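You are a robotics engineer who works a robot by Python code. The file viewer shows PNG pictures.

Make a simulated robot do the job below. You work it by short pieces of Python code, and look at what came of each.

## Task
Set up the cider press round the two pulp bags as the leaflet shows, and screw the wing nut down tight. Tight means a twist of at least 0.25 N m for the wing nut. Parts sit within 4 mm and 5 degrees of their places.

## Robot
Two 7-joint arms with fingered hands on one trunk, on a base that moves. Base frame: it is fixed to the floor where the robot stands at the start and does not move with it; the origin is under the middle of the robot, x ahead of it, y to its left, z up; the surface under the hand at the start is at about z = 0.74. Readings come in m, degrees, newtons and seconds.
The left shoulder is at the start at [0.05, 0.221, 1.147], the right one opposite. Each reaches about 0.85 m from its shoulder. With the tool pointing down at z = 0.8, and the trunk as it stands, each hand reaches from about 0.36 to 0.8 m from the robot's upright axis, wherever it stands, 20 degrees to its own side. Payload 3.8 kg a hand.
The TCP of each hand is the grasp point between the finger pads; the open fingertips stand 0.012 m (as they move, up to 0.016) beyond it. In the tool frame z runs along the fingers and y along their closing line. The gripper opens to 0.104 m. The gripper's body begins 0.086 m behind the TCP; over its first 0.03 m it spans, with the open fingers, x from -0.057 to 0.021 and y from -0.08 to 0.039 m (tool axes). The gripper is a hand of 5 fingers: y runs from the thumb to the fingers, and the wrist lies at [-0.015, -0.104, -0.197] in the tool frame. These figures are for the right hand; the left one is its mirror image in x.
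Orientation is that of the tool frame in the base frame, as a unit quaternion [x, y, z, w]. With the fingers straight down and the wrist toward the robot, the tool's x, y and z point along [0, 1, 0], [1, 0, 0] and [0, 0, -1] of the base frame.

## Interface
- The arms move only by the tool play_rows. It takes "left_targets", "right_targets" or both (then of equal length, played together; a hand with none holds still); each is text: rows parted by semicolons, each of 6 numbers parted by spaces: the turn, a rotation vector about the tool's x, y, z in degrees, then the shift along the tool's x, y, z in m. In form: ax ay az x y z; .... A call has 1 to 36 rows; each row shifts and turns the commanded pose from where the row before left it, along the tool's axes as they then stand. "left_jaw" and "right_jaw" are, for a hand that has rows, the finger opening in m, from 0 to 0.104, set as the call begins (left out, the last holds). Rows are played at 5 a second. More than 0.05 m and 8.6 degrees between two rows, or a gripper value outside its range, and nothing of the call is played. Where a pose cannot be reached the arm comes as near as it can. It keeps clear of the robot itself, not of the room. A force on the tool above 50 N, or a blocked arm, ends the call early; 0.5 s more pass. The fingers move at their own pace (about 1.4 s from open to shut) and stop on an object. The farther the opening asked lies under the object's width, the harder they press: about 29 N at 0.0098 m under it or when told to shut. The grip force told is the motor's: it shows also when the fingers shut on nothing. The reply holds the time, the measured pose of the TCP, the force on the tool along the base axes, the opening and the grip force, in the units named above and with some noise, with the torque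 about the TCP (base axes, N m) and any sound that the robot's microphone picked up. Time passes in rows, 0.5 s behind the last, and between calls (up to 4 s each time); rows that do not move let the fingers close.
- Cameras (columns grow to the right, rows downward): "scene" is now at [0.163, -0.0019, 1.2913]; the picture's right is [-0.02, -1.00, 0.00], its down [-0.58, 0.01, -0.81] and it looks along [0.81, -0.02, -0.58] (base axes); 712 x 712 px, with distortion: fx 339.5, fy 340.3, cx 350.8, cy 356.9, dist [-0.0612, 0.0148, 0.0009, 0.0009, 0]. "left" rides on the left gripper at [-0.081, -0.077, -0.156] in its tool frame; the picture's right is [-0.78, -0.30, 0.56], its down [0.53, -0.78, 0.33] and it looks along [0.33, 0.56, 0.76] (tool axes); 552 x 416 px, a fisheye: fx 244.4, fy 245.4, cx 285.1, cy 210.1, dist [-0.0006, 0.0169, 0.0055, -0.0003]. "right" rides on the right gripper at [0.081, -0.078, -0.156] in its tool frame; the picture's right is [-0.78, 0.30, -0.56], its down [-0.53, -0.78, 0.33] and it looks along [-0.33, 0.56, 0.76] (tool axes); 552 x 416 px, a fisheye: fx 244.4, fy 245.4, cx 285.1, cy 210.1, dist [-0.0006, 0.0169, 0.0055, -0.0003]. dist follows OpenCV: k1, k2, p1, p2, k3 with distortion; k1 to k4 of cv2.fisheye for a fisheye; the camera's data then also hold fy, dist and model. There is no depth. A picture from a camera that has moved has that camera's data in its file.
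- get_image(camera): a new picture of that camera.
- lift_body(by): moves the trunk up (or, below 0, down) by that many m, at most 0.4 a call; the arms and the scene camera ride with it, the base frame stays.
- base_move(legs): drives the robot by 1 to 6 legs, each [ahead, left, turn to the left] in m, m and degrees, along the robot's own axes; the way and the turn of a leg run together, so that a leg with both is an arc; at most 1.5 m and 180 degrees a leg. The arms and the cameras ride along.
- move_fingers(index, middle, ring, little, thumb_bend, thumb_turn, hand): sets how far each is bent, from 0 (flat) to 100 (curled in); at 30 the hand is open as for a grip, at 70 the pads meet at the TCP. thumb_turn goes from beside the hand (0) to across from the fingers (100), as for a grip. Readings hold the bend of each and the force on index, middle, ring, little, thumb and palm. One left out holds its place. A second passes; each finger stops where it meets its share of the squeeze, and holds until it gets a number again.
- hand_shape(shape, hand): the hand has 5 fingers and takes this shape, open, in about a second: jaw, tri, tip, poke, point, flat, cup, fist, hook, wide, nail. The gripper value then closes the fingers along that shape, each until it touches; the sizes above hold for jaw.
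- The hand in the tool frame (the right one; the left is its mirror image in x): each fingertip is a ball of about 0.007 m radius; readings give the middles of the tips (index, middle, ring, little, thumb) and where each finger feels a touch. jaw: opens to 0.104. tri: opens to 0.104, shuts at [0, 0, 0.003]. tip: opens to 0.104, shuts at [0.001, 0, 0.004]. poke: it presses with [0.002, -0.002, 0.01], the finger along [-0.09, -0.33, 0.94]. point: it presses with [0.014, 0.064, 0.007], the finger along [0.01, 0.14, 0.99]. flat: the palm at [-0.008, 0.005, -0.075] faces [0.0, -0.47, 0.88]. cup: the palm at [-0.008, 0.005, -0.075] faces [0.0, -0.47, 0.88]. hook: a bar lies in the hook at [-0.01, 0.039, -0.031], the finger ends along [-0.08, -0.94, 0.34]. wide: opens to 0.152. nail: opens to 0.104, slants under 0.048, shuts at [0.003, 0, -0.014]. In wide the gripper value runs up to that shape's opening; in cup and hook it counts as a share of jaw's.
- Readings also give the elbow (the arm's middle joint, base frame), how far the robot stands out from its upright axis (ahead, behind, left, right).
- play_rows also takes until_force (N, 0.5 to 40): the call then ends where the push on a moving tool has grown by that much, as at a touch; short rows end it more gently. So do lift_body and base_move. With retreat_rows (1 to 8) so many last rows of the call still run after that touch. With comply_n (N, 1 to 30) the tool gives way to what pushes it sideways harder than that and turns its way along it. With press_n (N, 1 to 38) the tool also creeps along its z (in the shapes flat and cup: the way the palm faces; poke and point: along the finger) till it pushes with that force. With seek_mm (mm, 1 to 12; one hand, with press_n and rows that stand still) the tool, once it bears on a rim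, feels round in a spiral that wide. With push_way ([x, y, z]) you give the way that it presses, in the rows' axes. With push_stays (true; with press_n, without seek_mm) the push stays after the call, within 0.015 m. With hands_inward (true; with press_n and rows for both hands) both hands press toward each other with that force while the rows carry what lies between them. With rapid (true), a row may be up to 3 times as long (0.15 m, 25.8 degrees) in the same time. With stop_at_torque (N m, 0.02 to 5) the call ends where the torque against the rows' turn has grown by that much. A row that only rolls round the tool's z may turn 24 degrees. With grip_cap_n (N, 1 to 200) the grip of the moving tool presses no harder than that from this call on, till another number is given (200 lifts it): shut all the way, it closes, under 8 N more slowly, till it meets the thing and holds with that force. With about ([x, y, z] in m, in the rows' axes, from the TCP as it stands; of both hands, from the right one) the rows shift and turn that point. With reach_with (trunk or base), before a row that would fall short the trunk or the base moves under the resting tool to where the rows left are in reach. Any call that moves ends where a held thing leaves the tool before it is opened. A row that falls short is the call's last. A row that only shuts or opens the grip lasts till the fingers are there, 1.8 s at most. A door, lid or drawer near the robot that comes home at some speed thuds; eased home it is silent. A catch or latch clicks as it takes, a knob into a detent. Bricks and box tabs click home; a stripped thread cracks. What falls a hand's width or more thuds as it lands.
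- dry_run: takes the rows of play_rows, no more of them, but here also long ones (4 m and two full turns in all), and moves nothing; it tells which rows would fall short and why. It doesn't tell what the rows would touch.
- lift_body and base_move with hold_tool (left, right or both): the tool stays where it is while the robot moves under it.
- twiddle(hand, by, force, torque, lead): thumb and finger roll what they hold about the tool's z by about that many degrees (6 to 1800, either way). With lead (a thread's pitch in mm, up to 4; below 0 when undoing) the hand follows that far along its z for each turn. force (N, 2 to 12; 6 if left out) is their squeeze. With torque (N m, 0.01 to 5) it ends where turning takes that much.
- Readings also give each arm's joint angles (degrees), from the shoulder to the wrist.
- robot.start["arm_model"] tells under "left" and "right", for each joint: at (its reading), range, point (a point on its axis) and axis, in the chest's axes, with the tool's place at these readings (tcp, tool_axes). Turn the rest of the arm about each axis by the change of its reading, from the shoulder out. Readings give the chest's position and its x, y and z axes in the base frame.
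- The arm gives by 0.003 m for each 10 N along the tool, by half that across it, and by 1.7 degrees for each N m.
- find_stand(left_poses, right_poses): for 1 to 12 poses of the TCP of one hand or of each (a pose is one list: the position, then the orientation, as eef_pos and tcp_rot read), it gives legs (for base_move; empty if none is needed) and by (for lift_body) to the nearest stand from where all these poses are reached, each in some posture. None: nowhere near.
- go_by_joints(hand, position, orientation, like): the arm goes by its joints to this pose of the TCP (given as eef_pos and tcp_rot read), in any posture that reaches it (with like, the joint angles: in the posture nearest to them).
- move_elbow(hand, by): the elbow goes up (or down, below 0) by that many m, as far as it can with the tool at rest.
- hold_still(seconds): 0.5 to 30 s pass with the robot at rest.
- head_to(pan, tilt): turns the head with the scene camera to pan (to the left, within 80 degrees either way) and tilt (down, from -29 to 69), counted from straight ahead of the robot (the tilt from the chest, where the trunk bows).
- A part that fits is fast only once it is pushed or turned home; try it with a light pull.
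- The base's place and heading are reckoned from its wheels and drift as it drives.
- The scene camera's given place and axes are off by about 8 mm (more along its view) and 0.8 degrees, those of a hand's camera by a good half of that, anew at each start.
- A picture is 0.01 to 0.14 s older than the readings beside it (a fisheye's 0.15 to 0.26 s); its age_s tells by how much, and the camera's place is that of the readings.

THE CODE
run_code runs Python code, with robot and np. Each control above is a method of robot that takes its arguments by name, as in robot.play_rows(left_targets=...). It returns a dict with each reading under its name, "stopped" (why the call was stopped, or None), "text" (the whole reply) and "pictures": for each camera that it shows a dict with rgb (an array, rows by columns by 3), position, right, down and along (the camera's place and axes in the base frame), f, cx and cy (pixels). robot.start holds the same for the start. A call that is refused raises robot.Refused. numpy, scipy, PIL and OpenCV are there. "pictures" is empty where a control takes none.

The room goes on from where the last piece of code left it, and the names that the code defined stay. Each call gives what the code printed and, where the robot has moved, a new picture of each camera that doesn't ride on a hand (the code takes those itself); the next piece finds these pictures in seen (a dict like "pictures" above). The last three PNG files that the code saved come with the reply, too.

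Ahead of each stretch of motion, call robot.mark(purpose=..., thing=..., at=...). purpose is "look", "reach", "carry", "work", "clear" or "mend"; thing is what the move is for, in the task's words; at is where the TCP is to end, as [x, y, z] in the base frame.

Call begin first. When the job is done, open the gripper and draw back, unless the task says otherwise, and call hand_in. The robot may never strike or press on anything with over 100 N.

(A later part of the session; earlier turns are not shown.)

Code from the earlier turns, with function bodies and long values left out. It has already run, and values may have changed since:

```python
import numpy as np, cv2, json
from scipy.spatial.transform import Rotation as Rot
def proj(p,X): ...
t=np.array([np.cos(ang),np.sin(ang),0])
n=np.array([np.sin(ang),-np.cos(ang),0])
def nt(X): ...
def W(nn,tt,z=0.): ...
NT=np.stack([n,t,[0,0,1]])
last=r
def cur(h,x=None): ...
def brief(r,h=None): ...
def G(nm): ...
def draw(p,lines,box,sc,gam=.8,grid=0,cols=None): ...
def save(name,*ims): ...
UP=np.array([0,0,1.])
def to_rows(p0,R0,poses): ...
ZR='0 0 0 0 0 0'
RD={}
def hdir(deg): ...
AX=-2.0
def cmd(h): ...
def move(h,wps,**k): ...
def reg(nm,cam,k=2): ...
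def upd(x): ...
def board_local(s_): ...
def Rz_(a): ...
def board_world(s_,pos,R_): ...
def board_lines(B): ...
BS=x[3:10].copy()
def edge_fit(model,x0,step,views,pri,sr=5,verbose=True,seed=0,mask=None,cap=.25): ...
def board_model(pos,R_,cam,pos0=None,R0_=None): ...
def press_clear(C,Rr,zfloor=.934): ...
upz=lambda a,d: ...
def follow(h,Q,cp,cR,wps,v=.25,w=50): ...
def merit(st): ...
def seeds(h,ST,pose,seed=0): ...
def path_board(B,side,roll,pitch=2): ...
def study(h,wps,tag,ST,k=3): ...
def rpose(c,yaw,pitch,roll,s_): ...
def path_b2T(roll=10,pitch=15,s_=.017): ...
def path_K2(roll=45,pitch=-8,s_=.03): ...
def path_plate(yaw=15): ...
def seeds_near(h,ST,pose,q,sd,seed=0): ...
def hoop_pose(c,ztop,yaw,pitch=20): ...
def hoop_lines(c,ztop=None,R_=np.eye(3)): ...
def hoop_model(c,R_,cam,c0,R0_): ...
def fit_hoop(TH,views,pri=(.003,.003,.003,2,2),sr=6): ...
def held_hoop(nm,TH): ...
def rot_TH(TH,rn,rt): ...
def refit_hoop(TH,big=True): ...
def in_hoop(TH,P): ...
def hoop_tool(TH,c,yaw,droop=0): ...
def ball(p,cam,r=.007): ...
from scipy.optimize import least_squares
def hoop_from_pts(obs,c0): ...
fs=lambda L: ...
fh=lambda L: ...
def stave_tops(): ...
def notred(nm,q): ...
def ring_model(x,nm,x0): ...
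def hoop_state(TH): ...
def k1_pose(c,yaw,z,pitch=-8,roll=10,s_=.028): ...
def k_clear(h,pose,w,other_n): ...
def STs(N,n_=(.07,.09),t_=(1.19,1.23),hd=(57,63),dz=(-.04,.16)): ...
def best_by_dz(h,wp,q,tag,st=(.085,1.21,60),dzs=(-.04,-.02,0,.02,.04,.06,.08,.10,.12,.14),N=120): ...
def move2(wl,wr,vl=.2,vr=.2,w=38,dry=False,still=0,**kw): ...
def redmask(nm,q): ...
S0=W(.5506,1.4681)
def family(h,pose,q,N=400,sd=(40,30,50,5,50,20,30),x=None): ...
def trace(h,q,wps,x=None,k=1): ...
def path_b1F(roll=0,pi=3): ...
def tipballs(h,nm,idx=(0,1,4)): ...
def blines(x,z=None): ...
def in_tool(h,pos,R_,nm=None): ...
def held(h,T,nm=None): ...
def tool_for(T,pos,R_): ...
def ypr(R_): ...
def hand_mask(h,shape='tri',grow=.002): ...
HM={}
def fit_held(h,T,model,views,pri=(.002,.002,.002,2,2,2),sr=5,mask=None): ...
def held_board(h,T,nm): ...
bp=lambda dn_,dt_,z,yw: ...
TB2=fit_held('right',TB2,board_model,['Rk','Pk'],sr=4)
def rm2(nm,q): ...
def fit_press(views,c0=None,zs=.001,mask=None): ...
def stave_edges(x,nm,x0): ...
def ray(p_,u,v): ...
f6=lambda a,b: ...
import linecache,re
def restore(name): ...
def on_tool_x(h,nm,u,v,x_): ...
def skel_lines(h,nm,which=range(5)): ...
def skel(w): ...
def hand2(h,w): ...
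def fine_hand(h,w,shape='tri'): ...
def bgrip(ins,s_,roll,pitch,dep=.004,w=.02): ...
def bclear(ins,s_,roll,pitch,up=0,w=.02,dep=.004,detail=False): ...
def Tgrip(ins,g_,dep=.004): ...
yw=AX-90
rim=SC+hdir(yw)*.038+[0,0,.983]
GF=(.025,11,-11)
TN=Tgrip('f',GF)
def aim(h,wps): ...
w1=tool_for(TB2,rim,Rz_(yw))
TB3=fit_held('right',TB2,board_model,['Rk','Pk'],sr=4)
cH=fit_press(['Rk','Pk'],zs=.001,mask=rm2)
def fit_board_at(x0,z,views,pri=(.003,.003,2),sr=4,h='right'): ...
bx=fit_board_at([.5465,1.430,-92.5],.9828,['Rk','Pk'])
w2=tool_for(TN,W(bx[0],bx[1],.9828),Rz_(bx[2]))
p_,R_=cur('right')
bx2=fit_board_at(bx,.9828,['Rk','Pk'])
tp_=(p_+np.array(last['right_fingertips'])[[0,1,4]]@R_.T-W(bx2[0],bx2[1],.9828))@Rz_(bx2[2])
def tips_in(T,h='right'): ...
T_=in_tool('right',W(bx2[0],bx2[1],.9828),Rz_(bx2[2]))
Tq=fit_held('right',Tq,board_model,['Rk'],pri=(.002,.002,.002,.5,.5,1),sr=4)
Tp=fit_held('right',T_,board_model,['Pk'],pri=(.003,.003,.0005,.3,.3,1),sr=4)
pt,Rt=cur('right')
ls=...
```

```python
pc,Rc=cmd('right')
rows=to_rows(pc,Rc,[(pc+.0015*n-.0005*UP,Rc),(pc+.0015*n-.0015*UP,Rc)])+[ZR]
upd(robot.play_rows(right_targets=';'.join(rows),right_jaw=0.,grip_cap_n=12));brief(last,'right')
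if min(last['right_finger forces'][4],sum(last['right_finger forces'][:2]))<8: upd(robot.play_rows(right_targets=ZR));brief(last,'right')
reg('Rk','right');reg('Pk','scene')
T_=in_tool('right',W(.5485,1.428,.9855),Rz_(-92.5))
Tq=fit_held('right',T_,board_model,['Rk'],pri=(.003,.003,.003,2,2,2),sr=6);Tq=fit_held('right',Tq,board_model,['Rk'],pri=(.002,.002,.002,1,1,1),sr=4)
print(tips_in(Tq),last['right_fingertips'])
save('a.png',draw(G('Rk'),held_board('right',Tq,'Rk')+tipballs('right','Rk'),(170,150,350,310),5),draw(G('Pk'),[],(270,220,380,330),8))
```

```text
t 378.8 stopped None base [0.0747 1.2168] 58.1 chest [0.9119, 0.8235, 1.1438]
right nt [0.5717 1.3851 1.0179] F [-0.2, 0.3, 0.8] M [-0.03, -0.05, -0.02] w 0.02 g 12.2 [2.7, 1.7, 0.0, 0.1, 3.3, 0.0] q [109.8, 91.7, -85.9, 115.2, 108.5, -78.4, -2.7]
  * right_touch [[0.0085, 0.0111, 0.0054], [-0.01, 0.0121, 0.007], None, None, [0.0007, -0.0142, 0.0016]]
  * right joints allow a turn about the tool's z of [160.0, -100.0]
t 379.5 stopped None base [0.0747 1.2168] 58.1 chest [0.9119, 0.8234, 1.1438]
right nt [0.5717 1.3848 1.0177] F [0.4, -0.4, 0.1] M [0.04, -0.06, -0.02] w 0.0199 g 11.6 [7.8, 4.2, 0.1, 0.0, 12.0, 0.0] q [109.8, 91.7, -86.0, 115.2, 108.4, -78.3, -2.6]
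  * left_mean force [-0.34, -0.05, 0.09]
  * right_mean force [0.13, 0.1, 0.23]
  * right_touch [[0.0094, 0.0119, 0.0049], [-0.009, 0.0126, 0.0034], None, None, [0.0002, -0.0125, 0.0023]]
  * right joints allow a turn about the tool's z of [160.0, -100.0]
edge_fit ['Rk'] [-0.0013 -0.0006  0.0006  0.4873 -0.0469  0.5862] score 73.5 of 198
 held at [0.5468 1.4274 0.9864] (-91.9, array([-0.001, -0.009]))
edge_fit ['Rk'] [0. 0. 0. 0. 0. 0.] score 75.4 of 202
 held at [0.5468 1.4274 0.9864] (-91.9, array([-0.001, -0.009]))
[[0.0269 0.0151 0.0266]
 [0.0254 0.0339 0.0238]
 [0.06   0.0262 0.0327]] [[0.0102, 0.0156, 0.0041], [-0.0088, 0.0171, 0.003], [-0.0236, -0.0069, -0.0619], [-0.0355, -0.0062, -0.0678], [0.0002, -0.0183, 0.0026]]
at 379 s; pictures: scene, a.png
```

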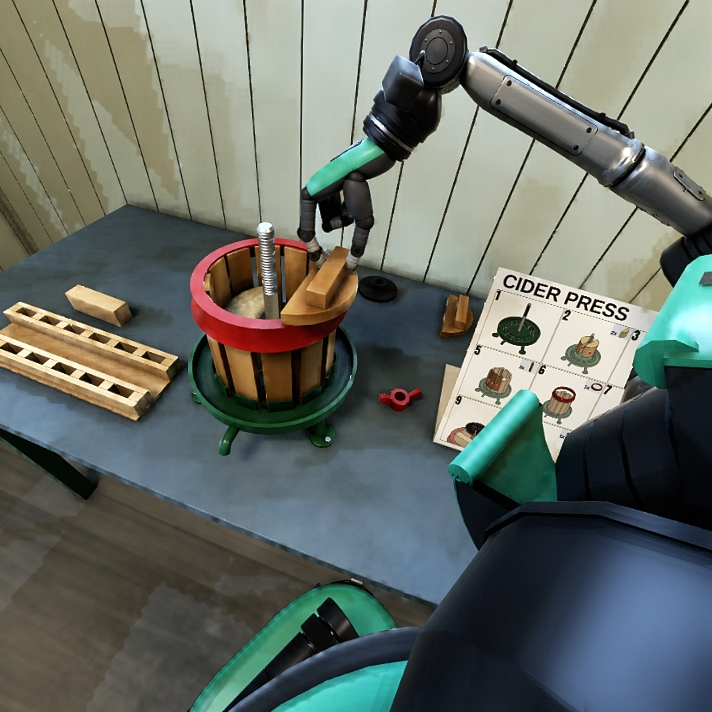

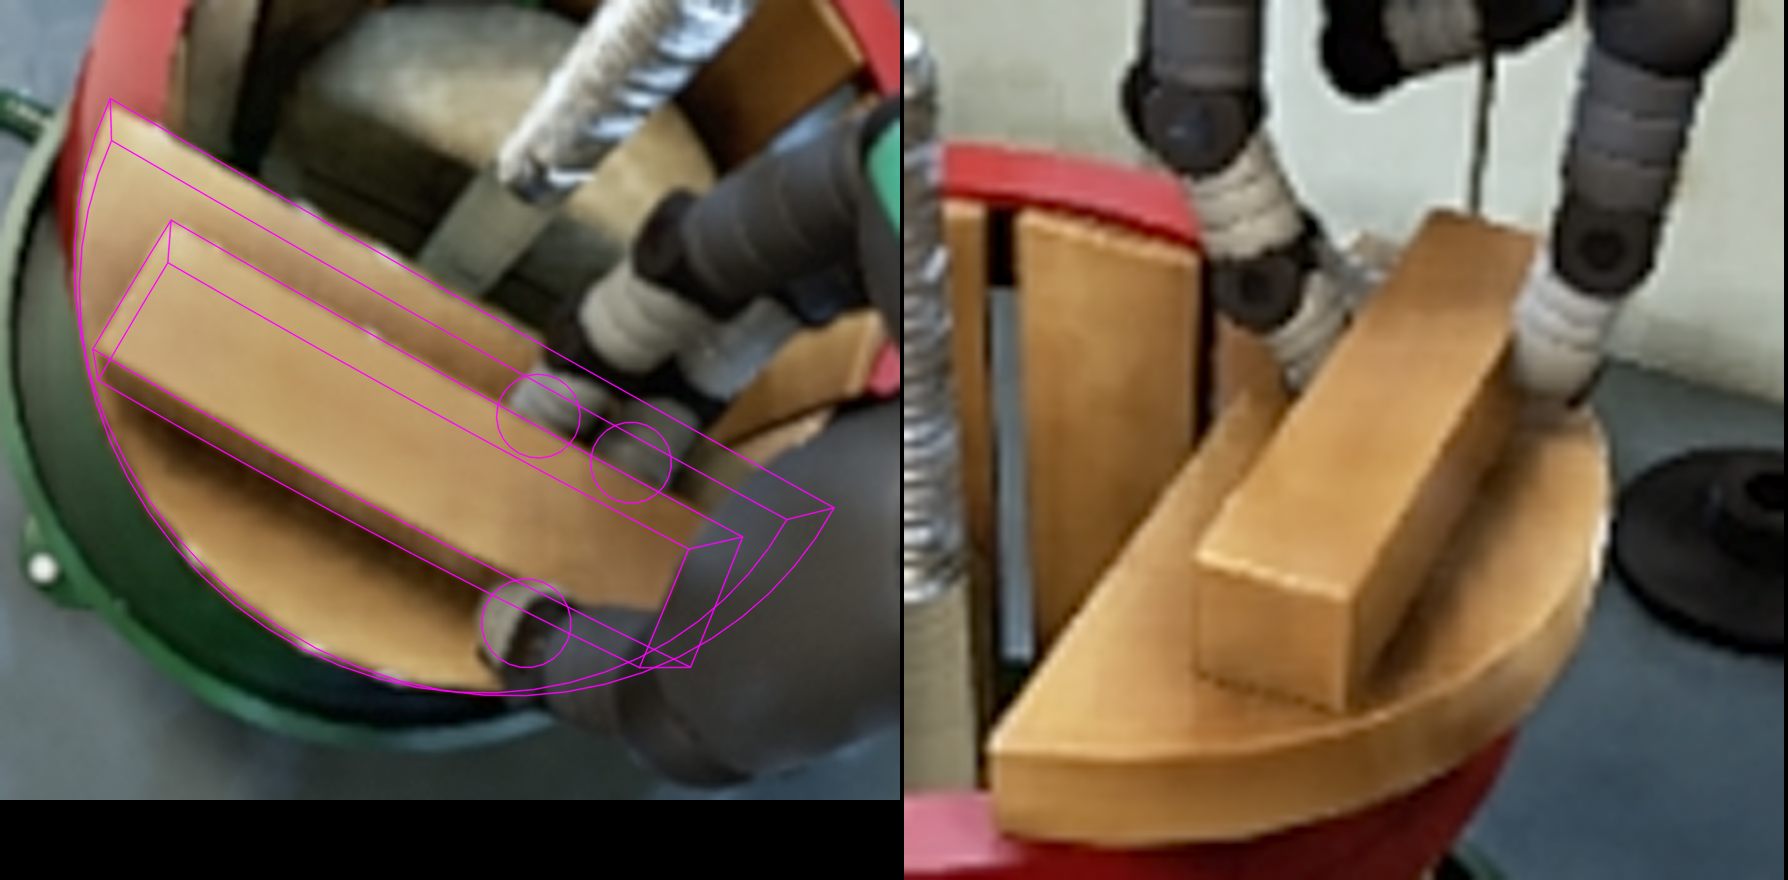

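```python
TB=Tq
robot.mark(purpose='carry',thing='half-board 1',at=[float(v) for v in tool_for(TB,S0+[0,0,.925],Rz_(yw))[0]])
pc,Rc=cmd('right');c,Rb=held('right',TB)
d_=(W(.5505,1.4680)+hdir(yw)*.003-c)*[1,1,0]
move('right',[(pc+.009*UP,Rc),(pc+d_+.010*UP,Rc)],v=.05,acc=1,still=1)
reg('Rk','right');reg('Pk','scene')
Tq=fit_held('right',TB,board_model,['Rk'],pri=(.002,.002,.002,3,3,2),sr=7);Tq=fit_held('right',Tq,board_model,['Rk'],pri=(.002,.002,.002,1,1,1),sr=4)
cR_=fit_press(['Rk'],zs=.003,mask=rm2)
Tp=fit_held('right',Tq,board_model,['Pk'],pri=(.004,.003,.004,1,1,1),sr=5);cP_=fit_press(['Pk'],zs=.001,mask=rm2)
print(tips_in(Tq))
save('a.png',draw(G('Rk'),held_board('right',Tq,'Rk')+hoop_lines(cR_,cR_[2])[:2],(130,110,400,340),4),draw(G('Pk'),held_board('right',Tp,'Pk')+hoop_lines(cP_,cP_[2])[:2],(180,170,380,350),5))
```

```text
t 381.1 stopped None base [0.0747 1.2168] 58.1 chest [0.9121, 0.8234, 1.1438]
right nt [0.5753 1.4238 1.0275] F [0.7, -0.3, -1.2] M [-0.05, -0.02, 0.01] w 0.0186 g 12.2 [6.5, 4.7, 0.0, 0.0, 11.2, 0.1] q [109.1, 83.7, -84.8, 109.5, 107.5, -78.4, -0.3]
  * right_touch [[0.0091, 0.0118, 0.0048], [-0.0083, 0.0127, 0.0041], None, None, [-0.0004, -0.0125, 0.0019]]
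  * right joints allow a turn about the tool's z of [160.0, -90.0]
   off target mm [-0.   1.2  0.2] deg 0.3
edge_fit ['Rk'] [ 0.0007  0.     -0.0006 -5.0444  0.2216  2.6956] score 67.8 of 202
 held at [0.549  1.4621 0.992 ] (-89.1, array([0.   , 0.083]))
edge_fit ['Rk'] [-0.0003  0.0003  0.0005 -0.5332  0.0005  0.6386] score 68.8 of 200
 held at [0.5484 1.4618 0.9921] (-88.4, array([-0.001,  0.092]))
edge_fit ['Rk'] [-0.0003  0.0018  0.0005] score 83.7 of 225
 hoop [0.5503 1.4699 0.9835]
edge_fit ['Pk'] [-0.0041 -0.0005 -0.0035  0.4466 -0.9231  0.207 ] score 37.1 of 131
 held at [0.5447 1.4615 0.9885] (-88.3, array([-0.017,  0.084]))
edge_fit ['Pk'] [-0.0016 -0.0011  0.0002] score 81.7 of 214
 hoop [0.549  1.467  0.9832]
[[0.0244 0.0163 0.0269]
 [0.0255 0.0344 0.0255]
 [0.0603 0.0247 0.0309]]
at 381 s; pictures: scene
```

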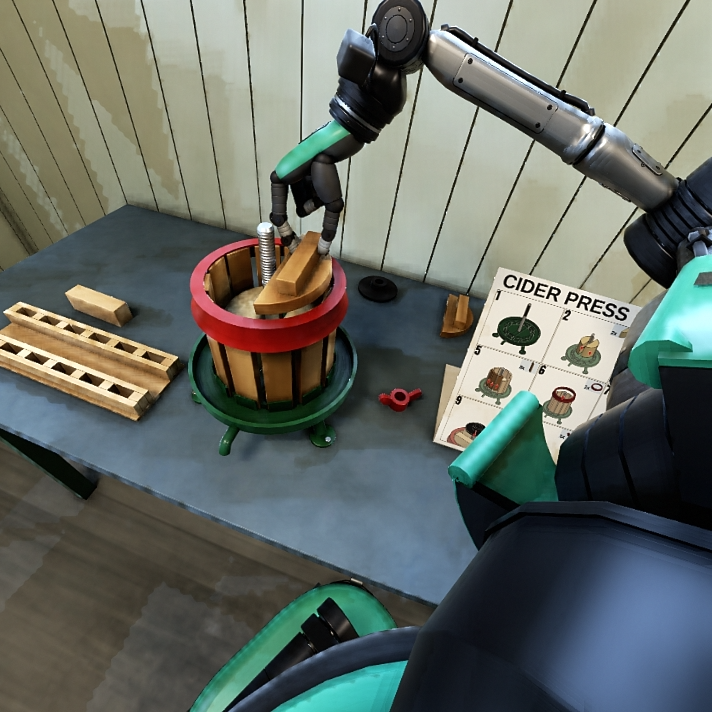

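View /workdir/runs/start0/a.png

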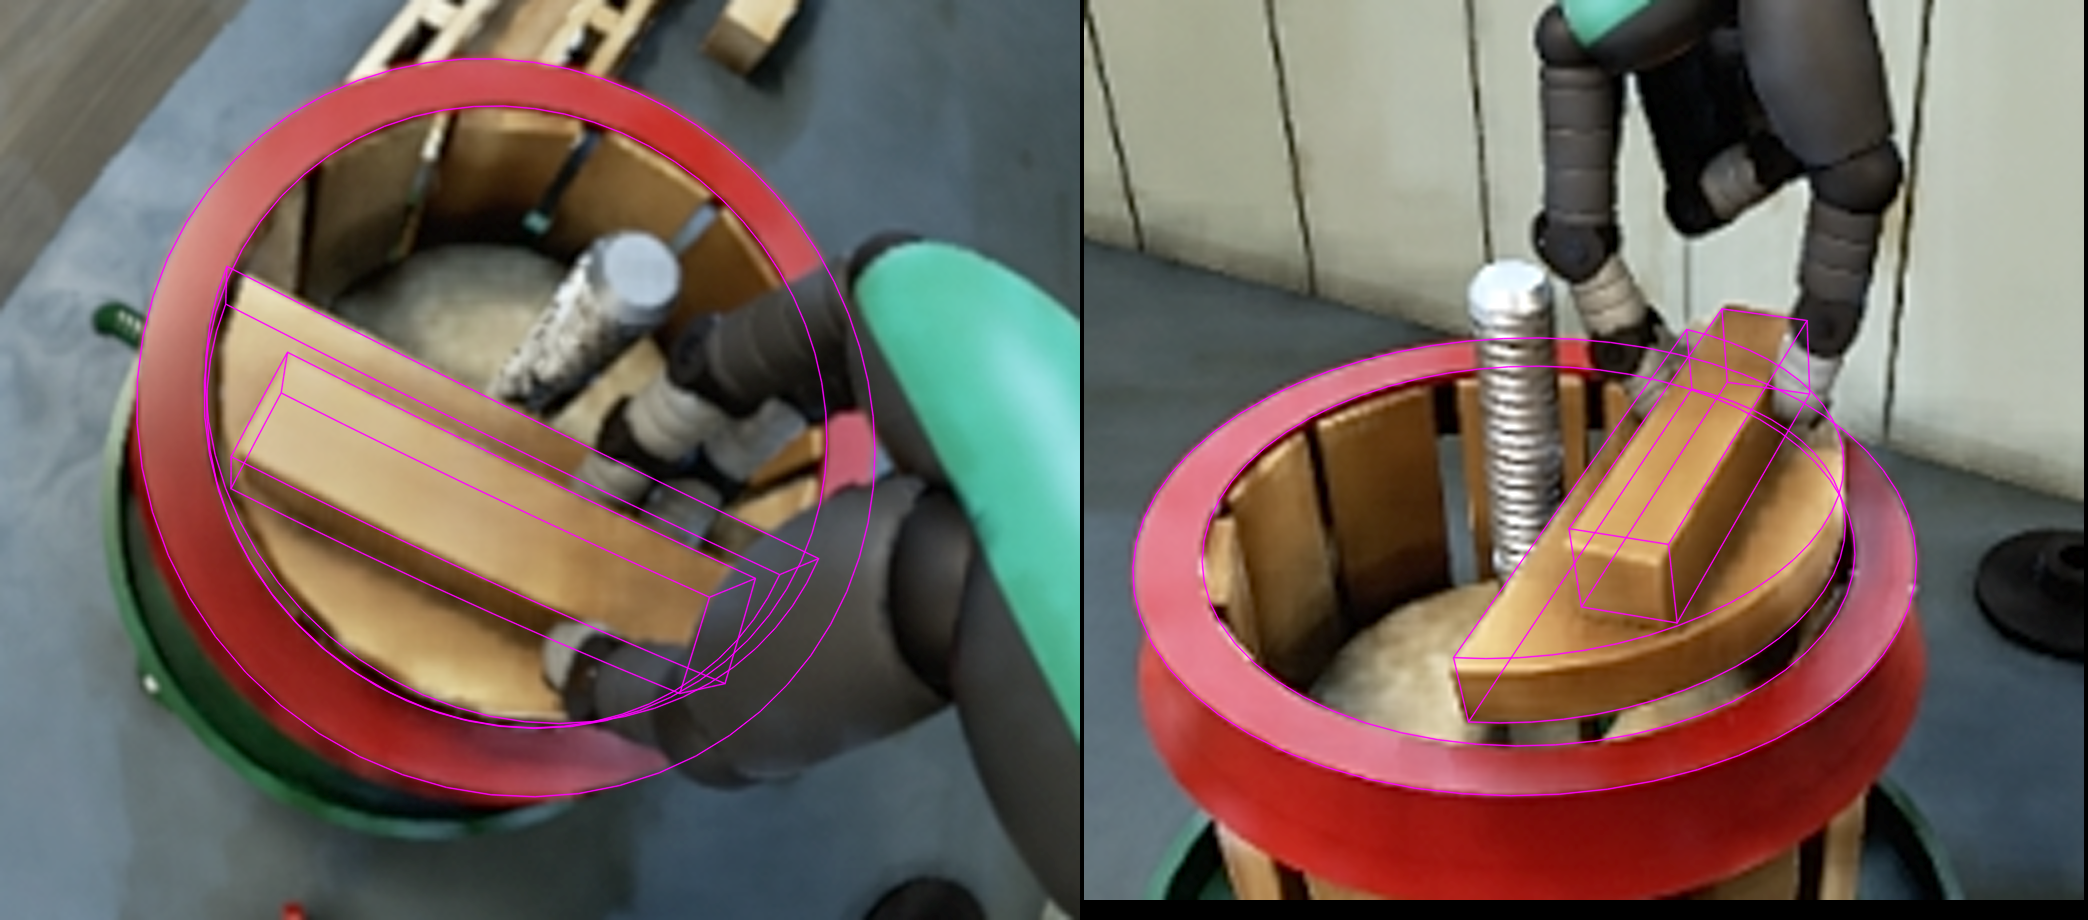

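```python
import io,contextlib
def scored(f,*a,**k):
    b=io.StringIO()
    with contextlib.redirect_stdout(b): r=f(*a,**k)
    m=re.findall(r'score ([-\d.]+) of (\d+)',b.getvalue());return r,float(m[-1][0])/max(int(m[-1][1]),1),int(m[-1][1])
def perturb(h,T,nm,x):
    pt,Rt=cur(h,RD[nm]);c0,R0_=pt+Rt@T[0],Rt@T[1];Q_=Rot.from_rotvec(np.radians(x[3]*n+x[4]*t+x[5]*UP)).as_matrix();return (Rt.T@(Q_@(c0-pt)+x[0]*n+x[1]*t+x[2]*UP),Rt.T@Q_@R0_)
def fit_multi(h,T,model,views,starts,pri=(.003,.003,.003,2,2,2),sr=4):
    res=[]
    for x_ in starts:
        T1,s1,N=scored(fit_held,h,perturb(h,T,views[0],x_),model,views,pri=pri,sr=sr+1);T1,s1,N=scored(fit_held,h,T1,model,views,pri=pri,sr=sr);res.append((s1,N,T1))
    res.sort(key=lambda r_:-r_[0])
    for s1,N,T1 in res[:3]: c,R_=held(h,T1,views[0]);print(views,round(s1,3),N,nt(c).round(4),ypr(R_))
    return res[0][2]
st6=[[0,0,0,0,0,0],[0,0,0,0,-4,0],[.003,0,0,0,-4,0],[.003,0,0,0,-8,0],[.004,0,0,0,0,0],[-.002,0,-.002,0,-6,0]]
Tq=fit_multi('right',Tq,board_model,['Rk'],st6);Tp=fit_multi('right',Tq,board_model,['Pk'],st6+[[-.004,0,-.003,0,0,0]],pri=(.003,.003,.003,1.5,1.5,1.5))
print(tips_in(Tq))
save('ov1.png',draw(G('Rk'),held_board('right',Tq,'Rk')+hoop_lines(cR_,cR_[2])[:2],(160,150,360,320),5),draw(G('Pk'),held_board('right',Tp,'Pk'),(240,215,350,330),8))
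```

```text
['Rk'] 0.348 203 [0.5486 1.4617 0.9922] (-88.3, array([-0.003,  0.099]))
['Rk'] 0.346 204 [0.5484 1.4616 0.9921] (-88.4, array([0.001, 0.101]))
['Rk'] 0.344 201 [0.5488 1.4617 0.9922] (-88.3, array([-0.01,  0.1 ]))
['Pk'] 0.355 137 [0.5511 1.464  0.9859] (-90.8, array([-0.081,  0.053]))
['Pk'] 0.354 134 [0.551  1.4639 0.986 ] (-90.5, array([-0.082,  0.055]))
['Pk'] 0.353 135 [0.5521 1.4639 0.9868] (-91.3, array([-0.099,  0.047]))
[[0.0245 0.0161 0.0266]
 [0.0257 0.0342 0.0251]
 [0.0605 0.0244 0.0303]]
at 381 s; pictures: ov1.png
```

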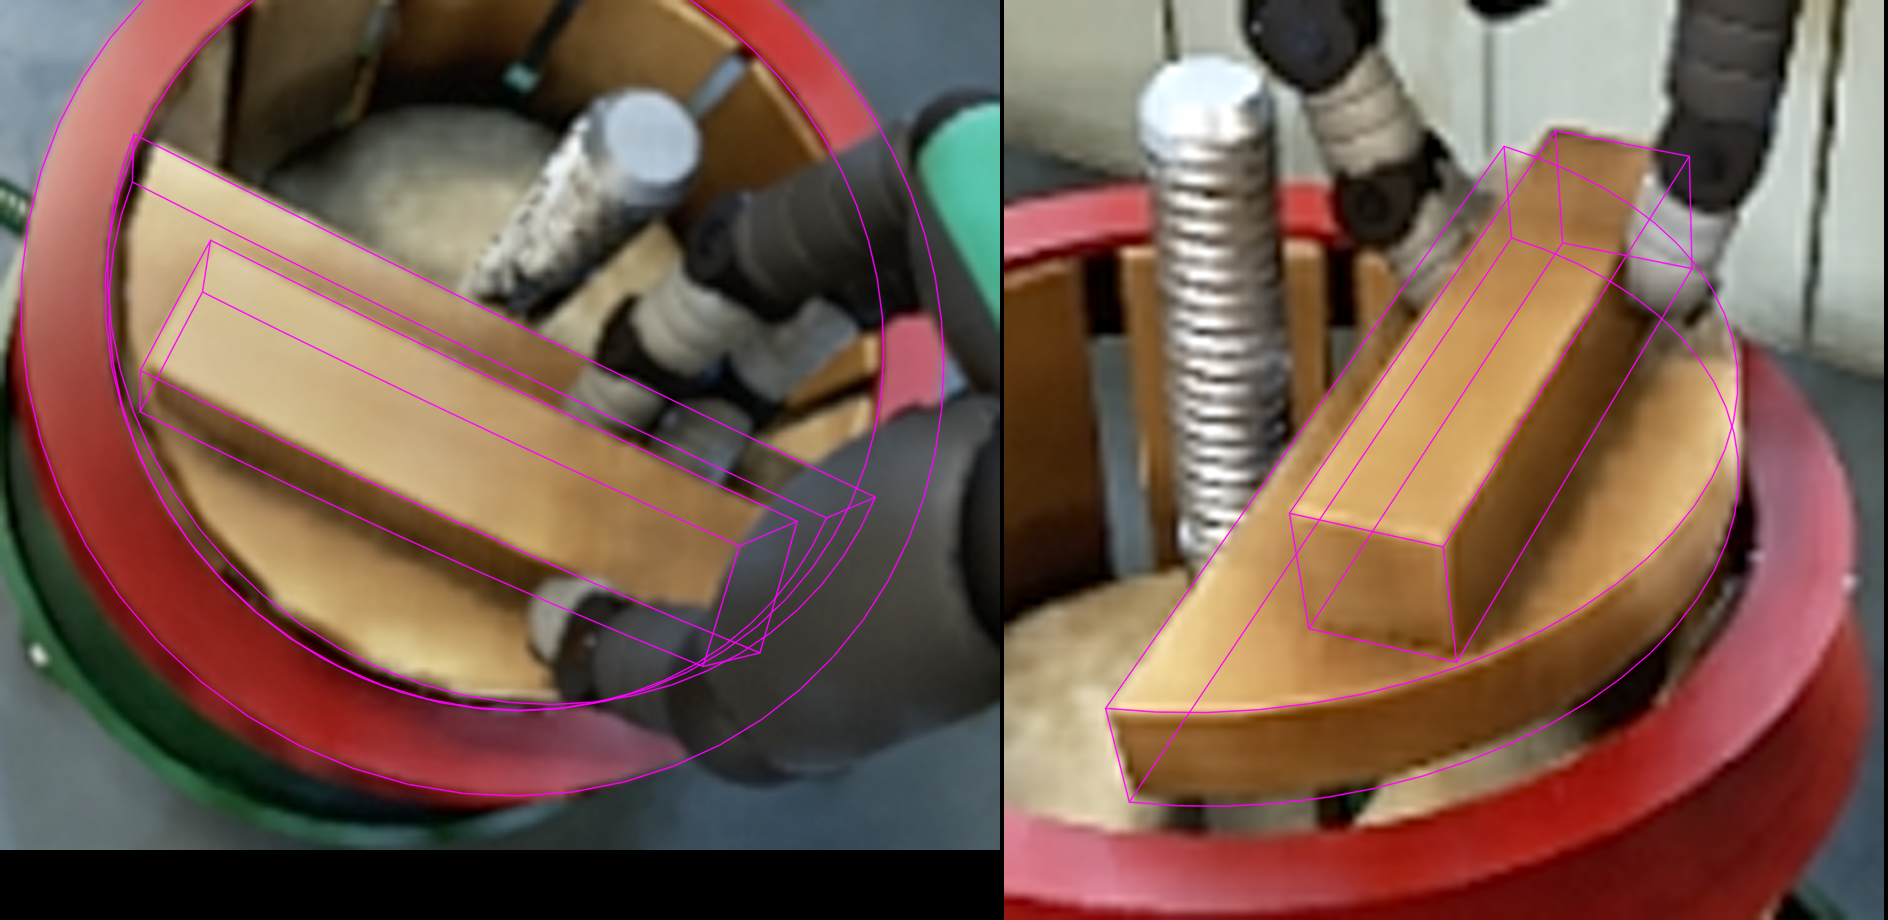

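View /workdir/runs/start0/ov1.png

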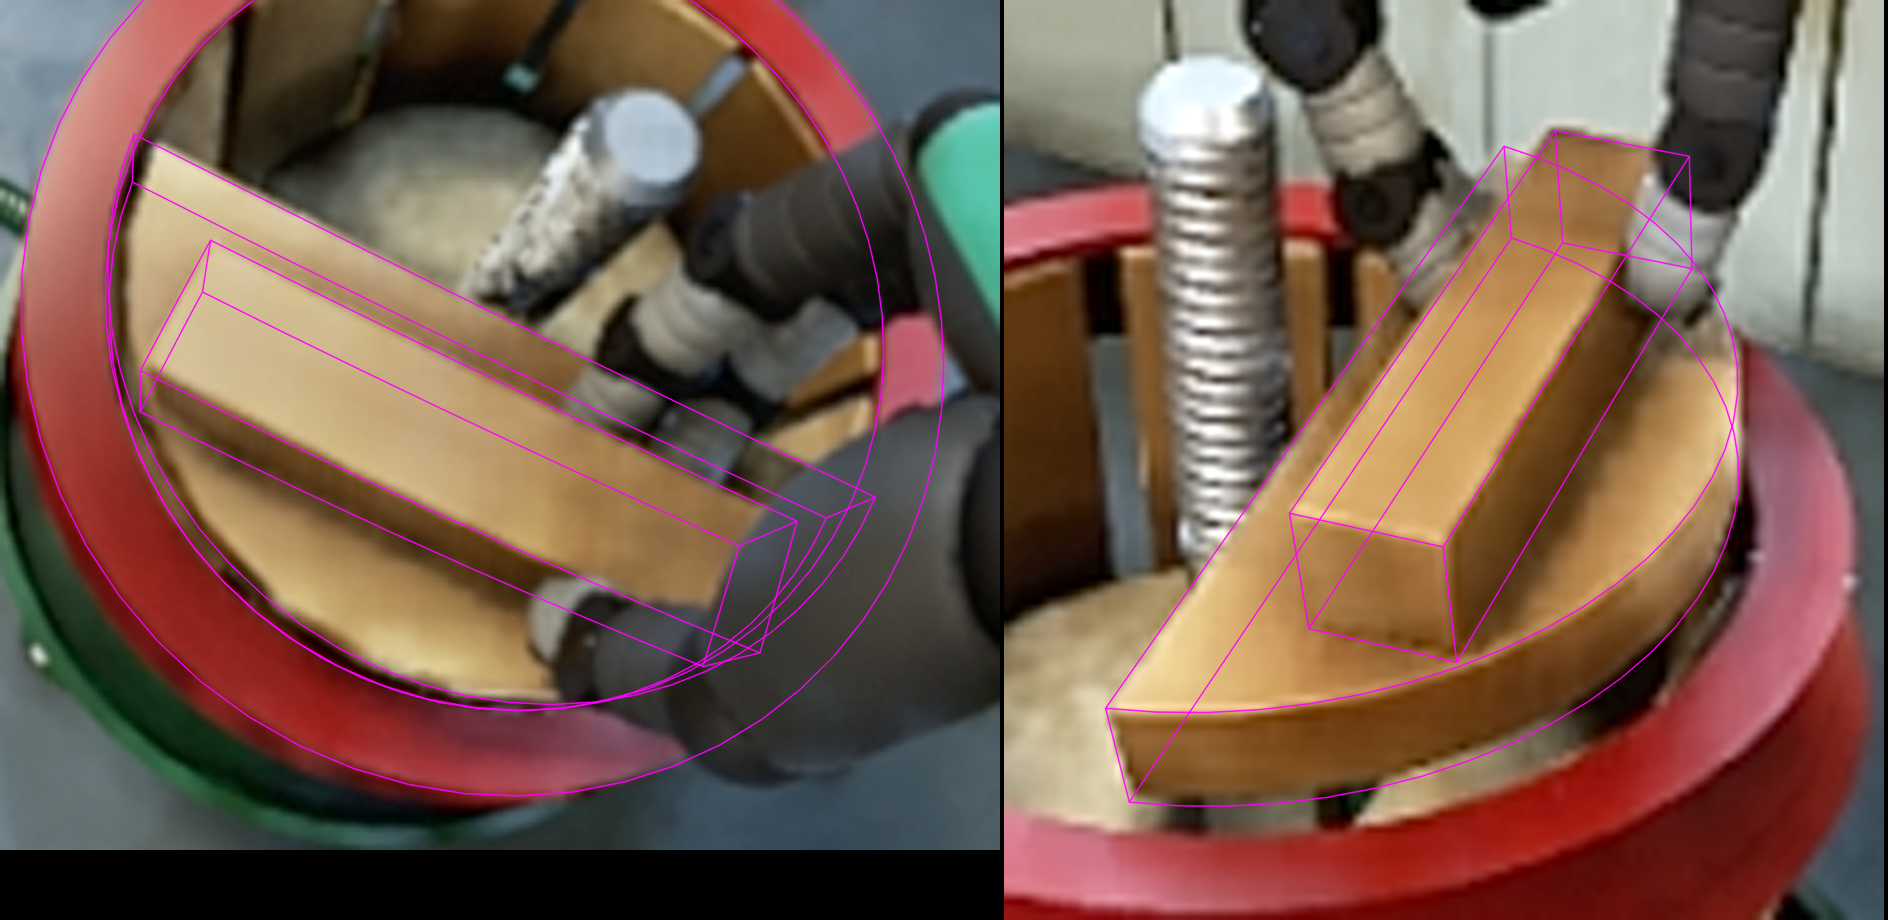

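```python
Bl=board_local(BS);print({k:np.round(v,4).tolist() if np.ndim(v)==1 else np.shape(v) for k,v in Bl.items()})
def dens(l,N=200):
    l=np.array(l);u=np.linspace(0,len(l)-1,N*(len(l)-1)//max(1,(len(l)-1)//3)+1);return np.stack([np.interp(u,np.arange(len(l)),l[:,k]) for k in range(3)],1)
def pts_fit(obs,c0,R0_,offs):
    def mk(x): return c0+x[0]*n+x[1]*t+x[2]*UP,Rot.from_rotvec(np.radians(x[3]*n+x[4]*t+x[5]*UP)).as_matrix()@R0_
    def res(x):
        c,R_=mk(x);r=[]
        for nm,L_,uv in obs:
            L_=np.atleast_2d(L_);uv=np.atleast_2d(uv);q=proj(G(nm),L_@R_.T+c+offs[nm])
            if len(L_)==1: r+=list((q-uv).ravel())
            else:
                for u_ in uv:
                    i=np.clip(np.linalg.norm(q-u_,axis=1).argmin(),1,len(q)-2);d_=q[i+1]-q[i-1];d_/=np.linalg.norm(d_);r.append(d_[0]*(u_-q[i])[1]-d_[1]*(u_-q[i])[0])
        return np.array(r)
    s_=least_squares(res,np.zeros(6),x_scale=[.001]*3+[1]*3);c,R_=mk(s_.x);print('rms',np.sqrt(2*s_.cost/len(s_.fun)).round(2),'rel. hoop',(NT@(c-S0)).round(4),ypr(R_));return c,R_
fr=lambda L:np.array(L)/5+[160,150]-.5
fp=lambda L:(np.array(L)-[1004,0])/8+[240,215]-.5
ny=lambda keys:min(keys,key=lambda k:Bl[k][1])   # near end: -y
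A_=Bl[ny(['A','B'])];Ab_=Bl[ny(['Ab','Bb'])]
Cn=sorted([Bl[k] for k in('C1','C2','C3','C4')],key=lambda q:(q[1]>0,q[0]));Cb=sorted([Bl[k+'b'] for k in('C1','C2','C3','C4')],key=lambda q:(q[1]>0,q[0]))
oR=[('Rk',A_,fr((150,147))),('Rk',dens([Bl['A'],Bl['B']]),fr([(300,215),(450,292),(585,360)])),('Rk',dens(Bl['arc']),fr([(132,230),(133,320),(155,430),(205,520),(290,610),(400,675),(500,695)])),
    ('Rk',Cn[1],fr((160,378))),('Rk',dens([Cn[1],Cn[3]]),fr([(350,478),(540,578)])),('Rk',dens([Cn[0],Cn[2]]),fr([(560,420),(750,510)]))]
oP=[('Pk',A_,fp((1110,712))),('Pk',Ab_,fp((1128,792))),('Pk',Cn[0],fp((1292,516))),('Pk',Cn[1],fp((1442,546))),('Pk',Cb[0],fp((1310,622))),('Pk',Cb[1],fp((1453,648))),('Pk',Cn[2],fp((1556,132))),
    ('Pk',dens(Bl['arc']),fp([(1250,708),(1450,665),(1620,575),(1725,450)])),('Pk',dens(Bl['arcb']),fp([(1250,795),(1450,750),(1620,660)]))]
offs={'Rk':cR_-S0-[0,0,.983],'Pk':cP_-S0-[0,0,.983]}
c0,R0_=held('right',Tq)
for o_ in (oR,oP,oR+oP): cb,Rb=pts_fit(o_,c0,R0_,offs)
ls=lambda nm:board_lines(board_world(BS,cb+offs[nm],Rb))
save('ov2.png',draw(G('Rk'),ls('Rk'),(160,150,360,320),5),draw(G('Pk'),ls('Pk'),(240,215,350,330),8))
```

```text
{'A': [0.0124, 0.0763, 0.0186], 'B': [0.0124, -0.0763, 0.0186], 'Bb': [0.0124, -0.0763, 0.0], 'Ab': [0.0124, 0.0763, 0.0], 'C1': [0.0328, 0.0518, 0.0397], 'C2': [0.056, 0.0518, 0.0397], 'C3': [0.056, -0.0518, 0.0397], 'C4': [0.0328, -0.0518, 0.0397], 'C1b': [0.0328, 0.0518, 0.0186], 'C2b': [0.056, 0.0518, 0.0186], 'C3b': [0.056, -0.0518, 0.0186], 'C4b': [0.0328, -0.0518, 0.0186], 'arc': (31, 3), 'arcb': (31, 3)}
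rms 0.68 rel. hoop [ 0.0013 -0.006   0.9877] (-89.1, array([-0.015,  0.052]))
rms 0.56 rel. hoop [ 0.0094 -0.0002  0.9816] (-91.2, array([-0.096,  0.051]))
rms 1.32 rel. hoop [ 0.0019 -0.0051  0.9866] (-90.9, array([-0.067,  0.052]))
at 381 s; pictures: ov2.png
```

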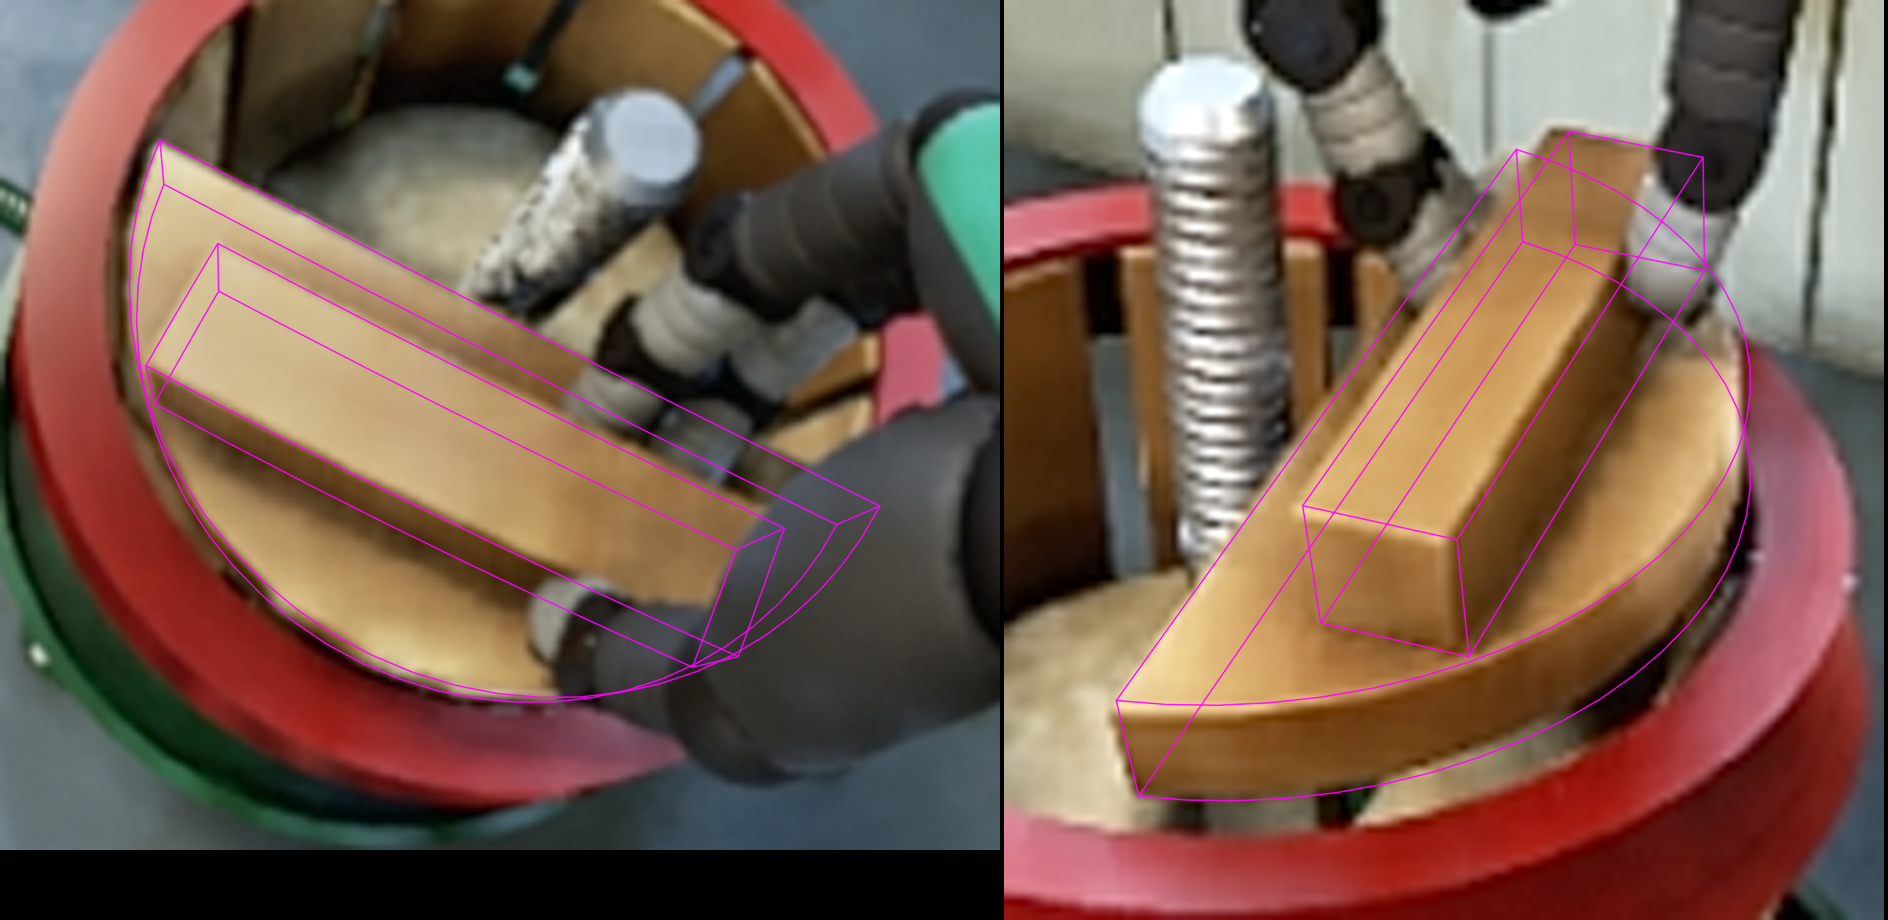

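```python
pc,Rc=cmd('right');pm,Rm=cur('right')
cm=cb+Rb@[0,0,.009];Qz=Rz_(AX-90+90.9)
tgt=S0*[1,1,0]+[0,0,cm[2]]-hdir(yw)*.0003
p1=tgt+Qz@(pc-cm);R1=Qz@Rc;print((NT@(p1-pc)).round(4))
C,Rr,nmz=hand2('right',.019)
for d in (.03,.045,.05,.055,.06,.065):
    Xw=C@(Qz@Rm).T+(p1-pc+pm)-offs['Rk']-S0-[0,0,d];a,b,_=press_clear(Xw,Rr);print(d,round(cb[2]-d,4),round(a.min()*1e3,1),nmz[a.argmin()],round(b.min()*1e3,1),nmz[b.argmin()])
move('right',[(p1,R1),(p1-.062*UP,R1)],v=.03,w=8,acc=1,until_force=3,still=1)
reg('Rk','right');reg('Pk','scene')
save('a.png',draw(G('Rk'),[],(130,110,400,340),4),draw(G('Pk'),[],(180,170,380,350),5))
```

```text
[-0.0376  0.0005  0.    ]
0.03 0.9566 18.6 th0 1.2 idx2
0.045 0.9416 10.5 th0 1.2 idx2
0.05 0.9366 8.3 th0 1.2 idx2
0.055 0.9316 6.1 th0 1.2 idx2
0.06 0.9266 4.0 th1 1.2 idx2
0.065 0.9216 3.2 th1 1.2 idx2
t 390.2 stopped None base [0.0747 1.2168] 58.1 chest [0.9119, 0.8233, 1.1438]
right nt [0.5375 1.4247 0.9653] F [-0.2, 0.2, -1.3] M [-0.01, -0.02, -0.04] w 0.0178 g 11.9 [6.9, 3.7, 0.0, 0.0, 10.8, 0.1] q [101.3, 90.3, -85.6, 132.3, 77.2, -72.9, 62.6]
  * right_touch [[0.0093, 0.011, 0.0051], [-0.009, 0.0125, 0.0043], None, None, [-0.0006, -0.0132, 0.0024]]
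  * right joints allow a turn about the tool's z of [120.0, -210.0]
   off target mm [-0.3  1.7 -0.1] deg 0.36
at 390 s; pictures: scene
```

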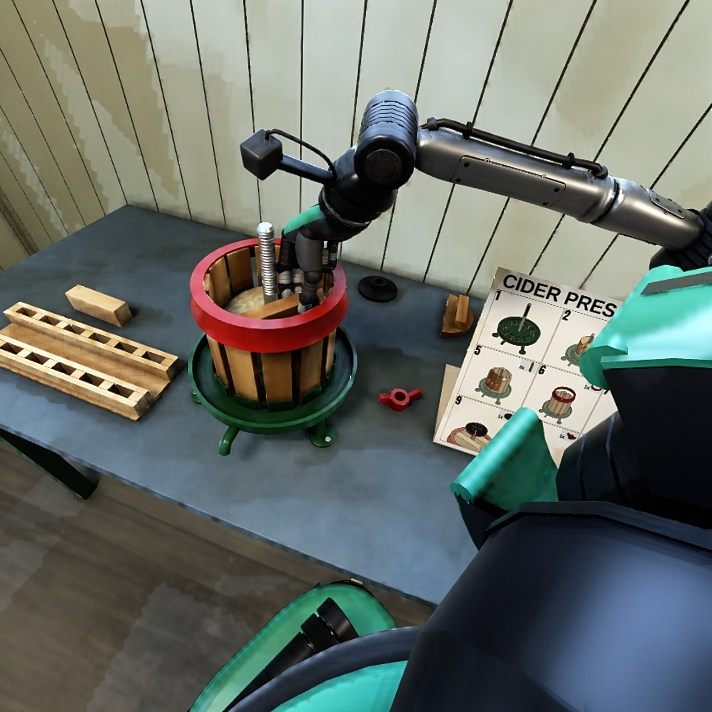

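View /workdir/runs/start0/a.png

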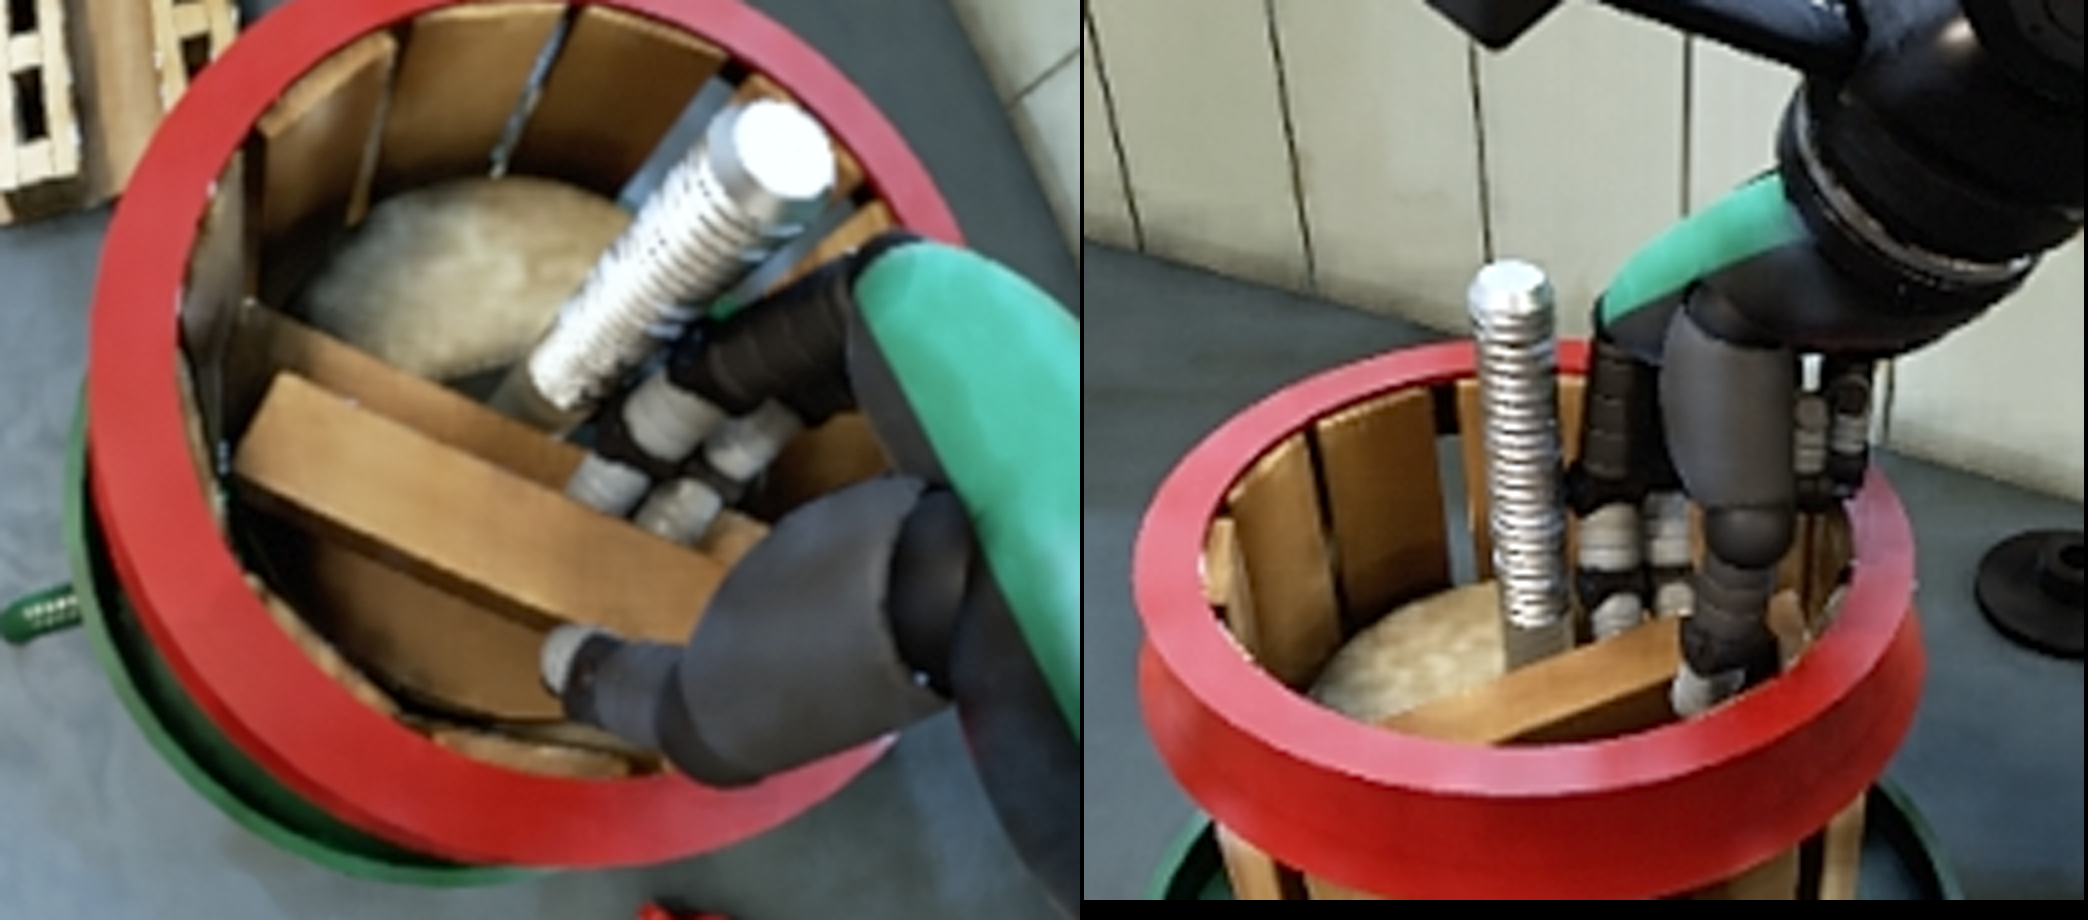

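```python
def turn(a): return Rot.from_euler('z',a,degrees=True).as_matrix()
TBj=(Rm.T@(cb+offs['Rk']-pm),Rm.T@Rb)
Tq=fit_multi('right',TBj,board_model,['Rk'],[[0]*6,[0,0,0,3,-3,0],[0,0,0,-3,3,0],[0,0,0,3,3,0],[0,0,0,-3,-3,0]],pri=(.002,.002,.002,2,2,2))
cR_=fit_press(['Rk'],zs=.003,mask=rm2)
c,R_=held('right',Tq);print('rel hoop',(NT@(c-cR_)).round(4))
save('ov1.png',draw(G('Rk'),held_board('right',Tq,'Rk')+hoop_lines(cR_,cR_[2])[:2],(130,110,400,340),4))
```

```text
['Rk'] 0.362 196 [0.5456 1.4722 0.9242] (-132.6, array([0.02 , 0.085]))
['Rk'] 0.361 198 [0.5461 1.4718 0.9232] (-132.7, array([0.025, 0.085]))
['Rk'] 0.361 199 [0.5457 1.4722 0.9233] (-132.9, array([0.02 , 0.088]))
edge_fit ['Rk'] [-0.0011  0.0003 -0.0013] score 113.8 of 299
 hoop [0.5495 1.4684 0.9817]
rel hoop [-0.0039  0.0039 -0.0574]
at 390 s; pictures: ov1.png
```

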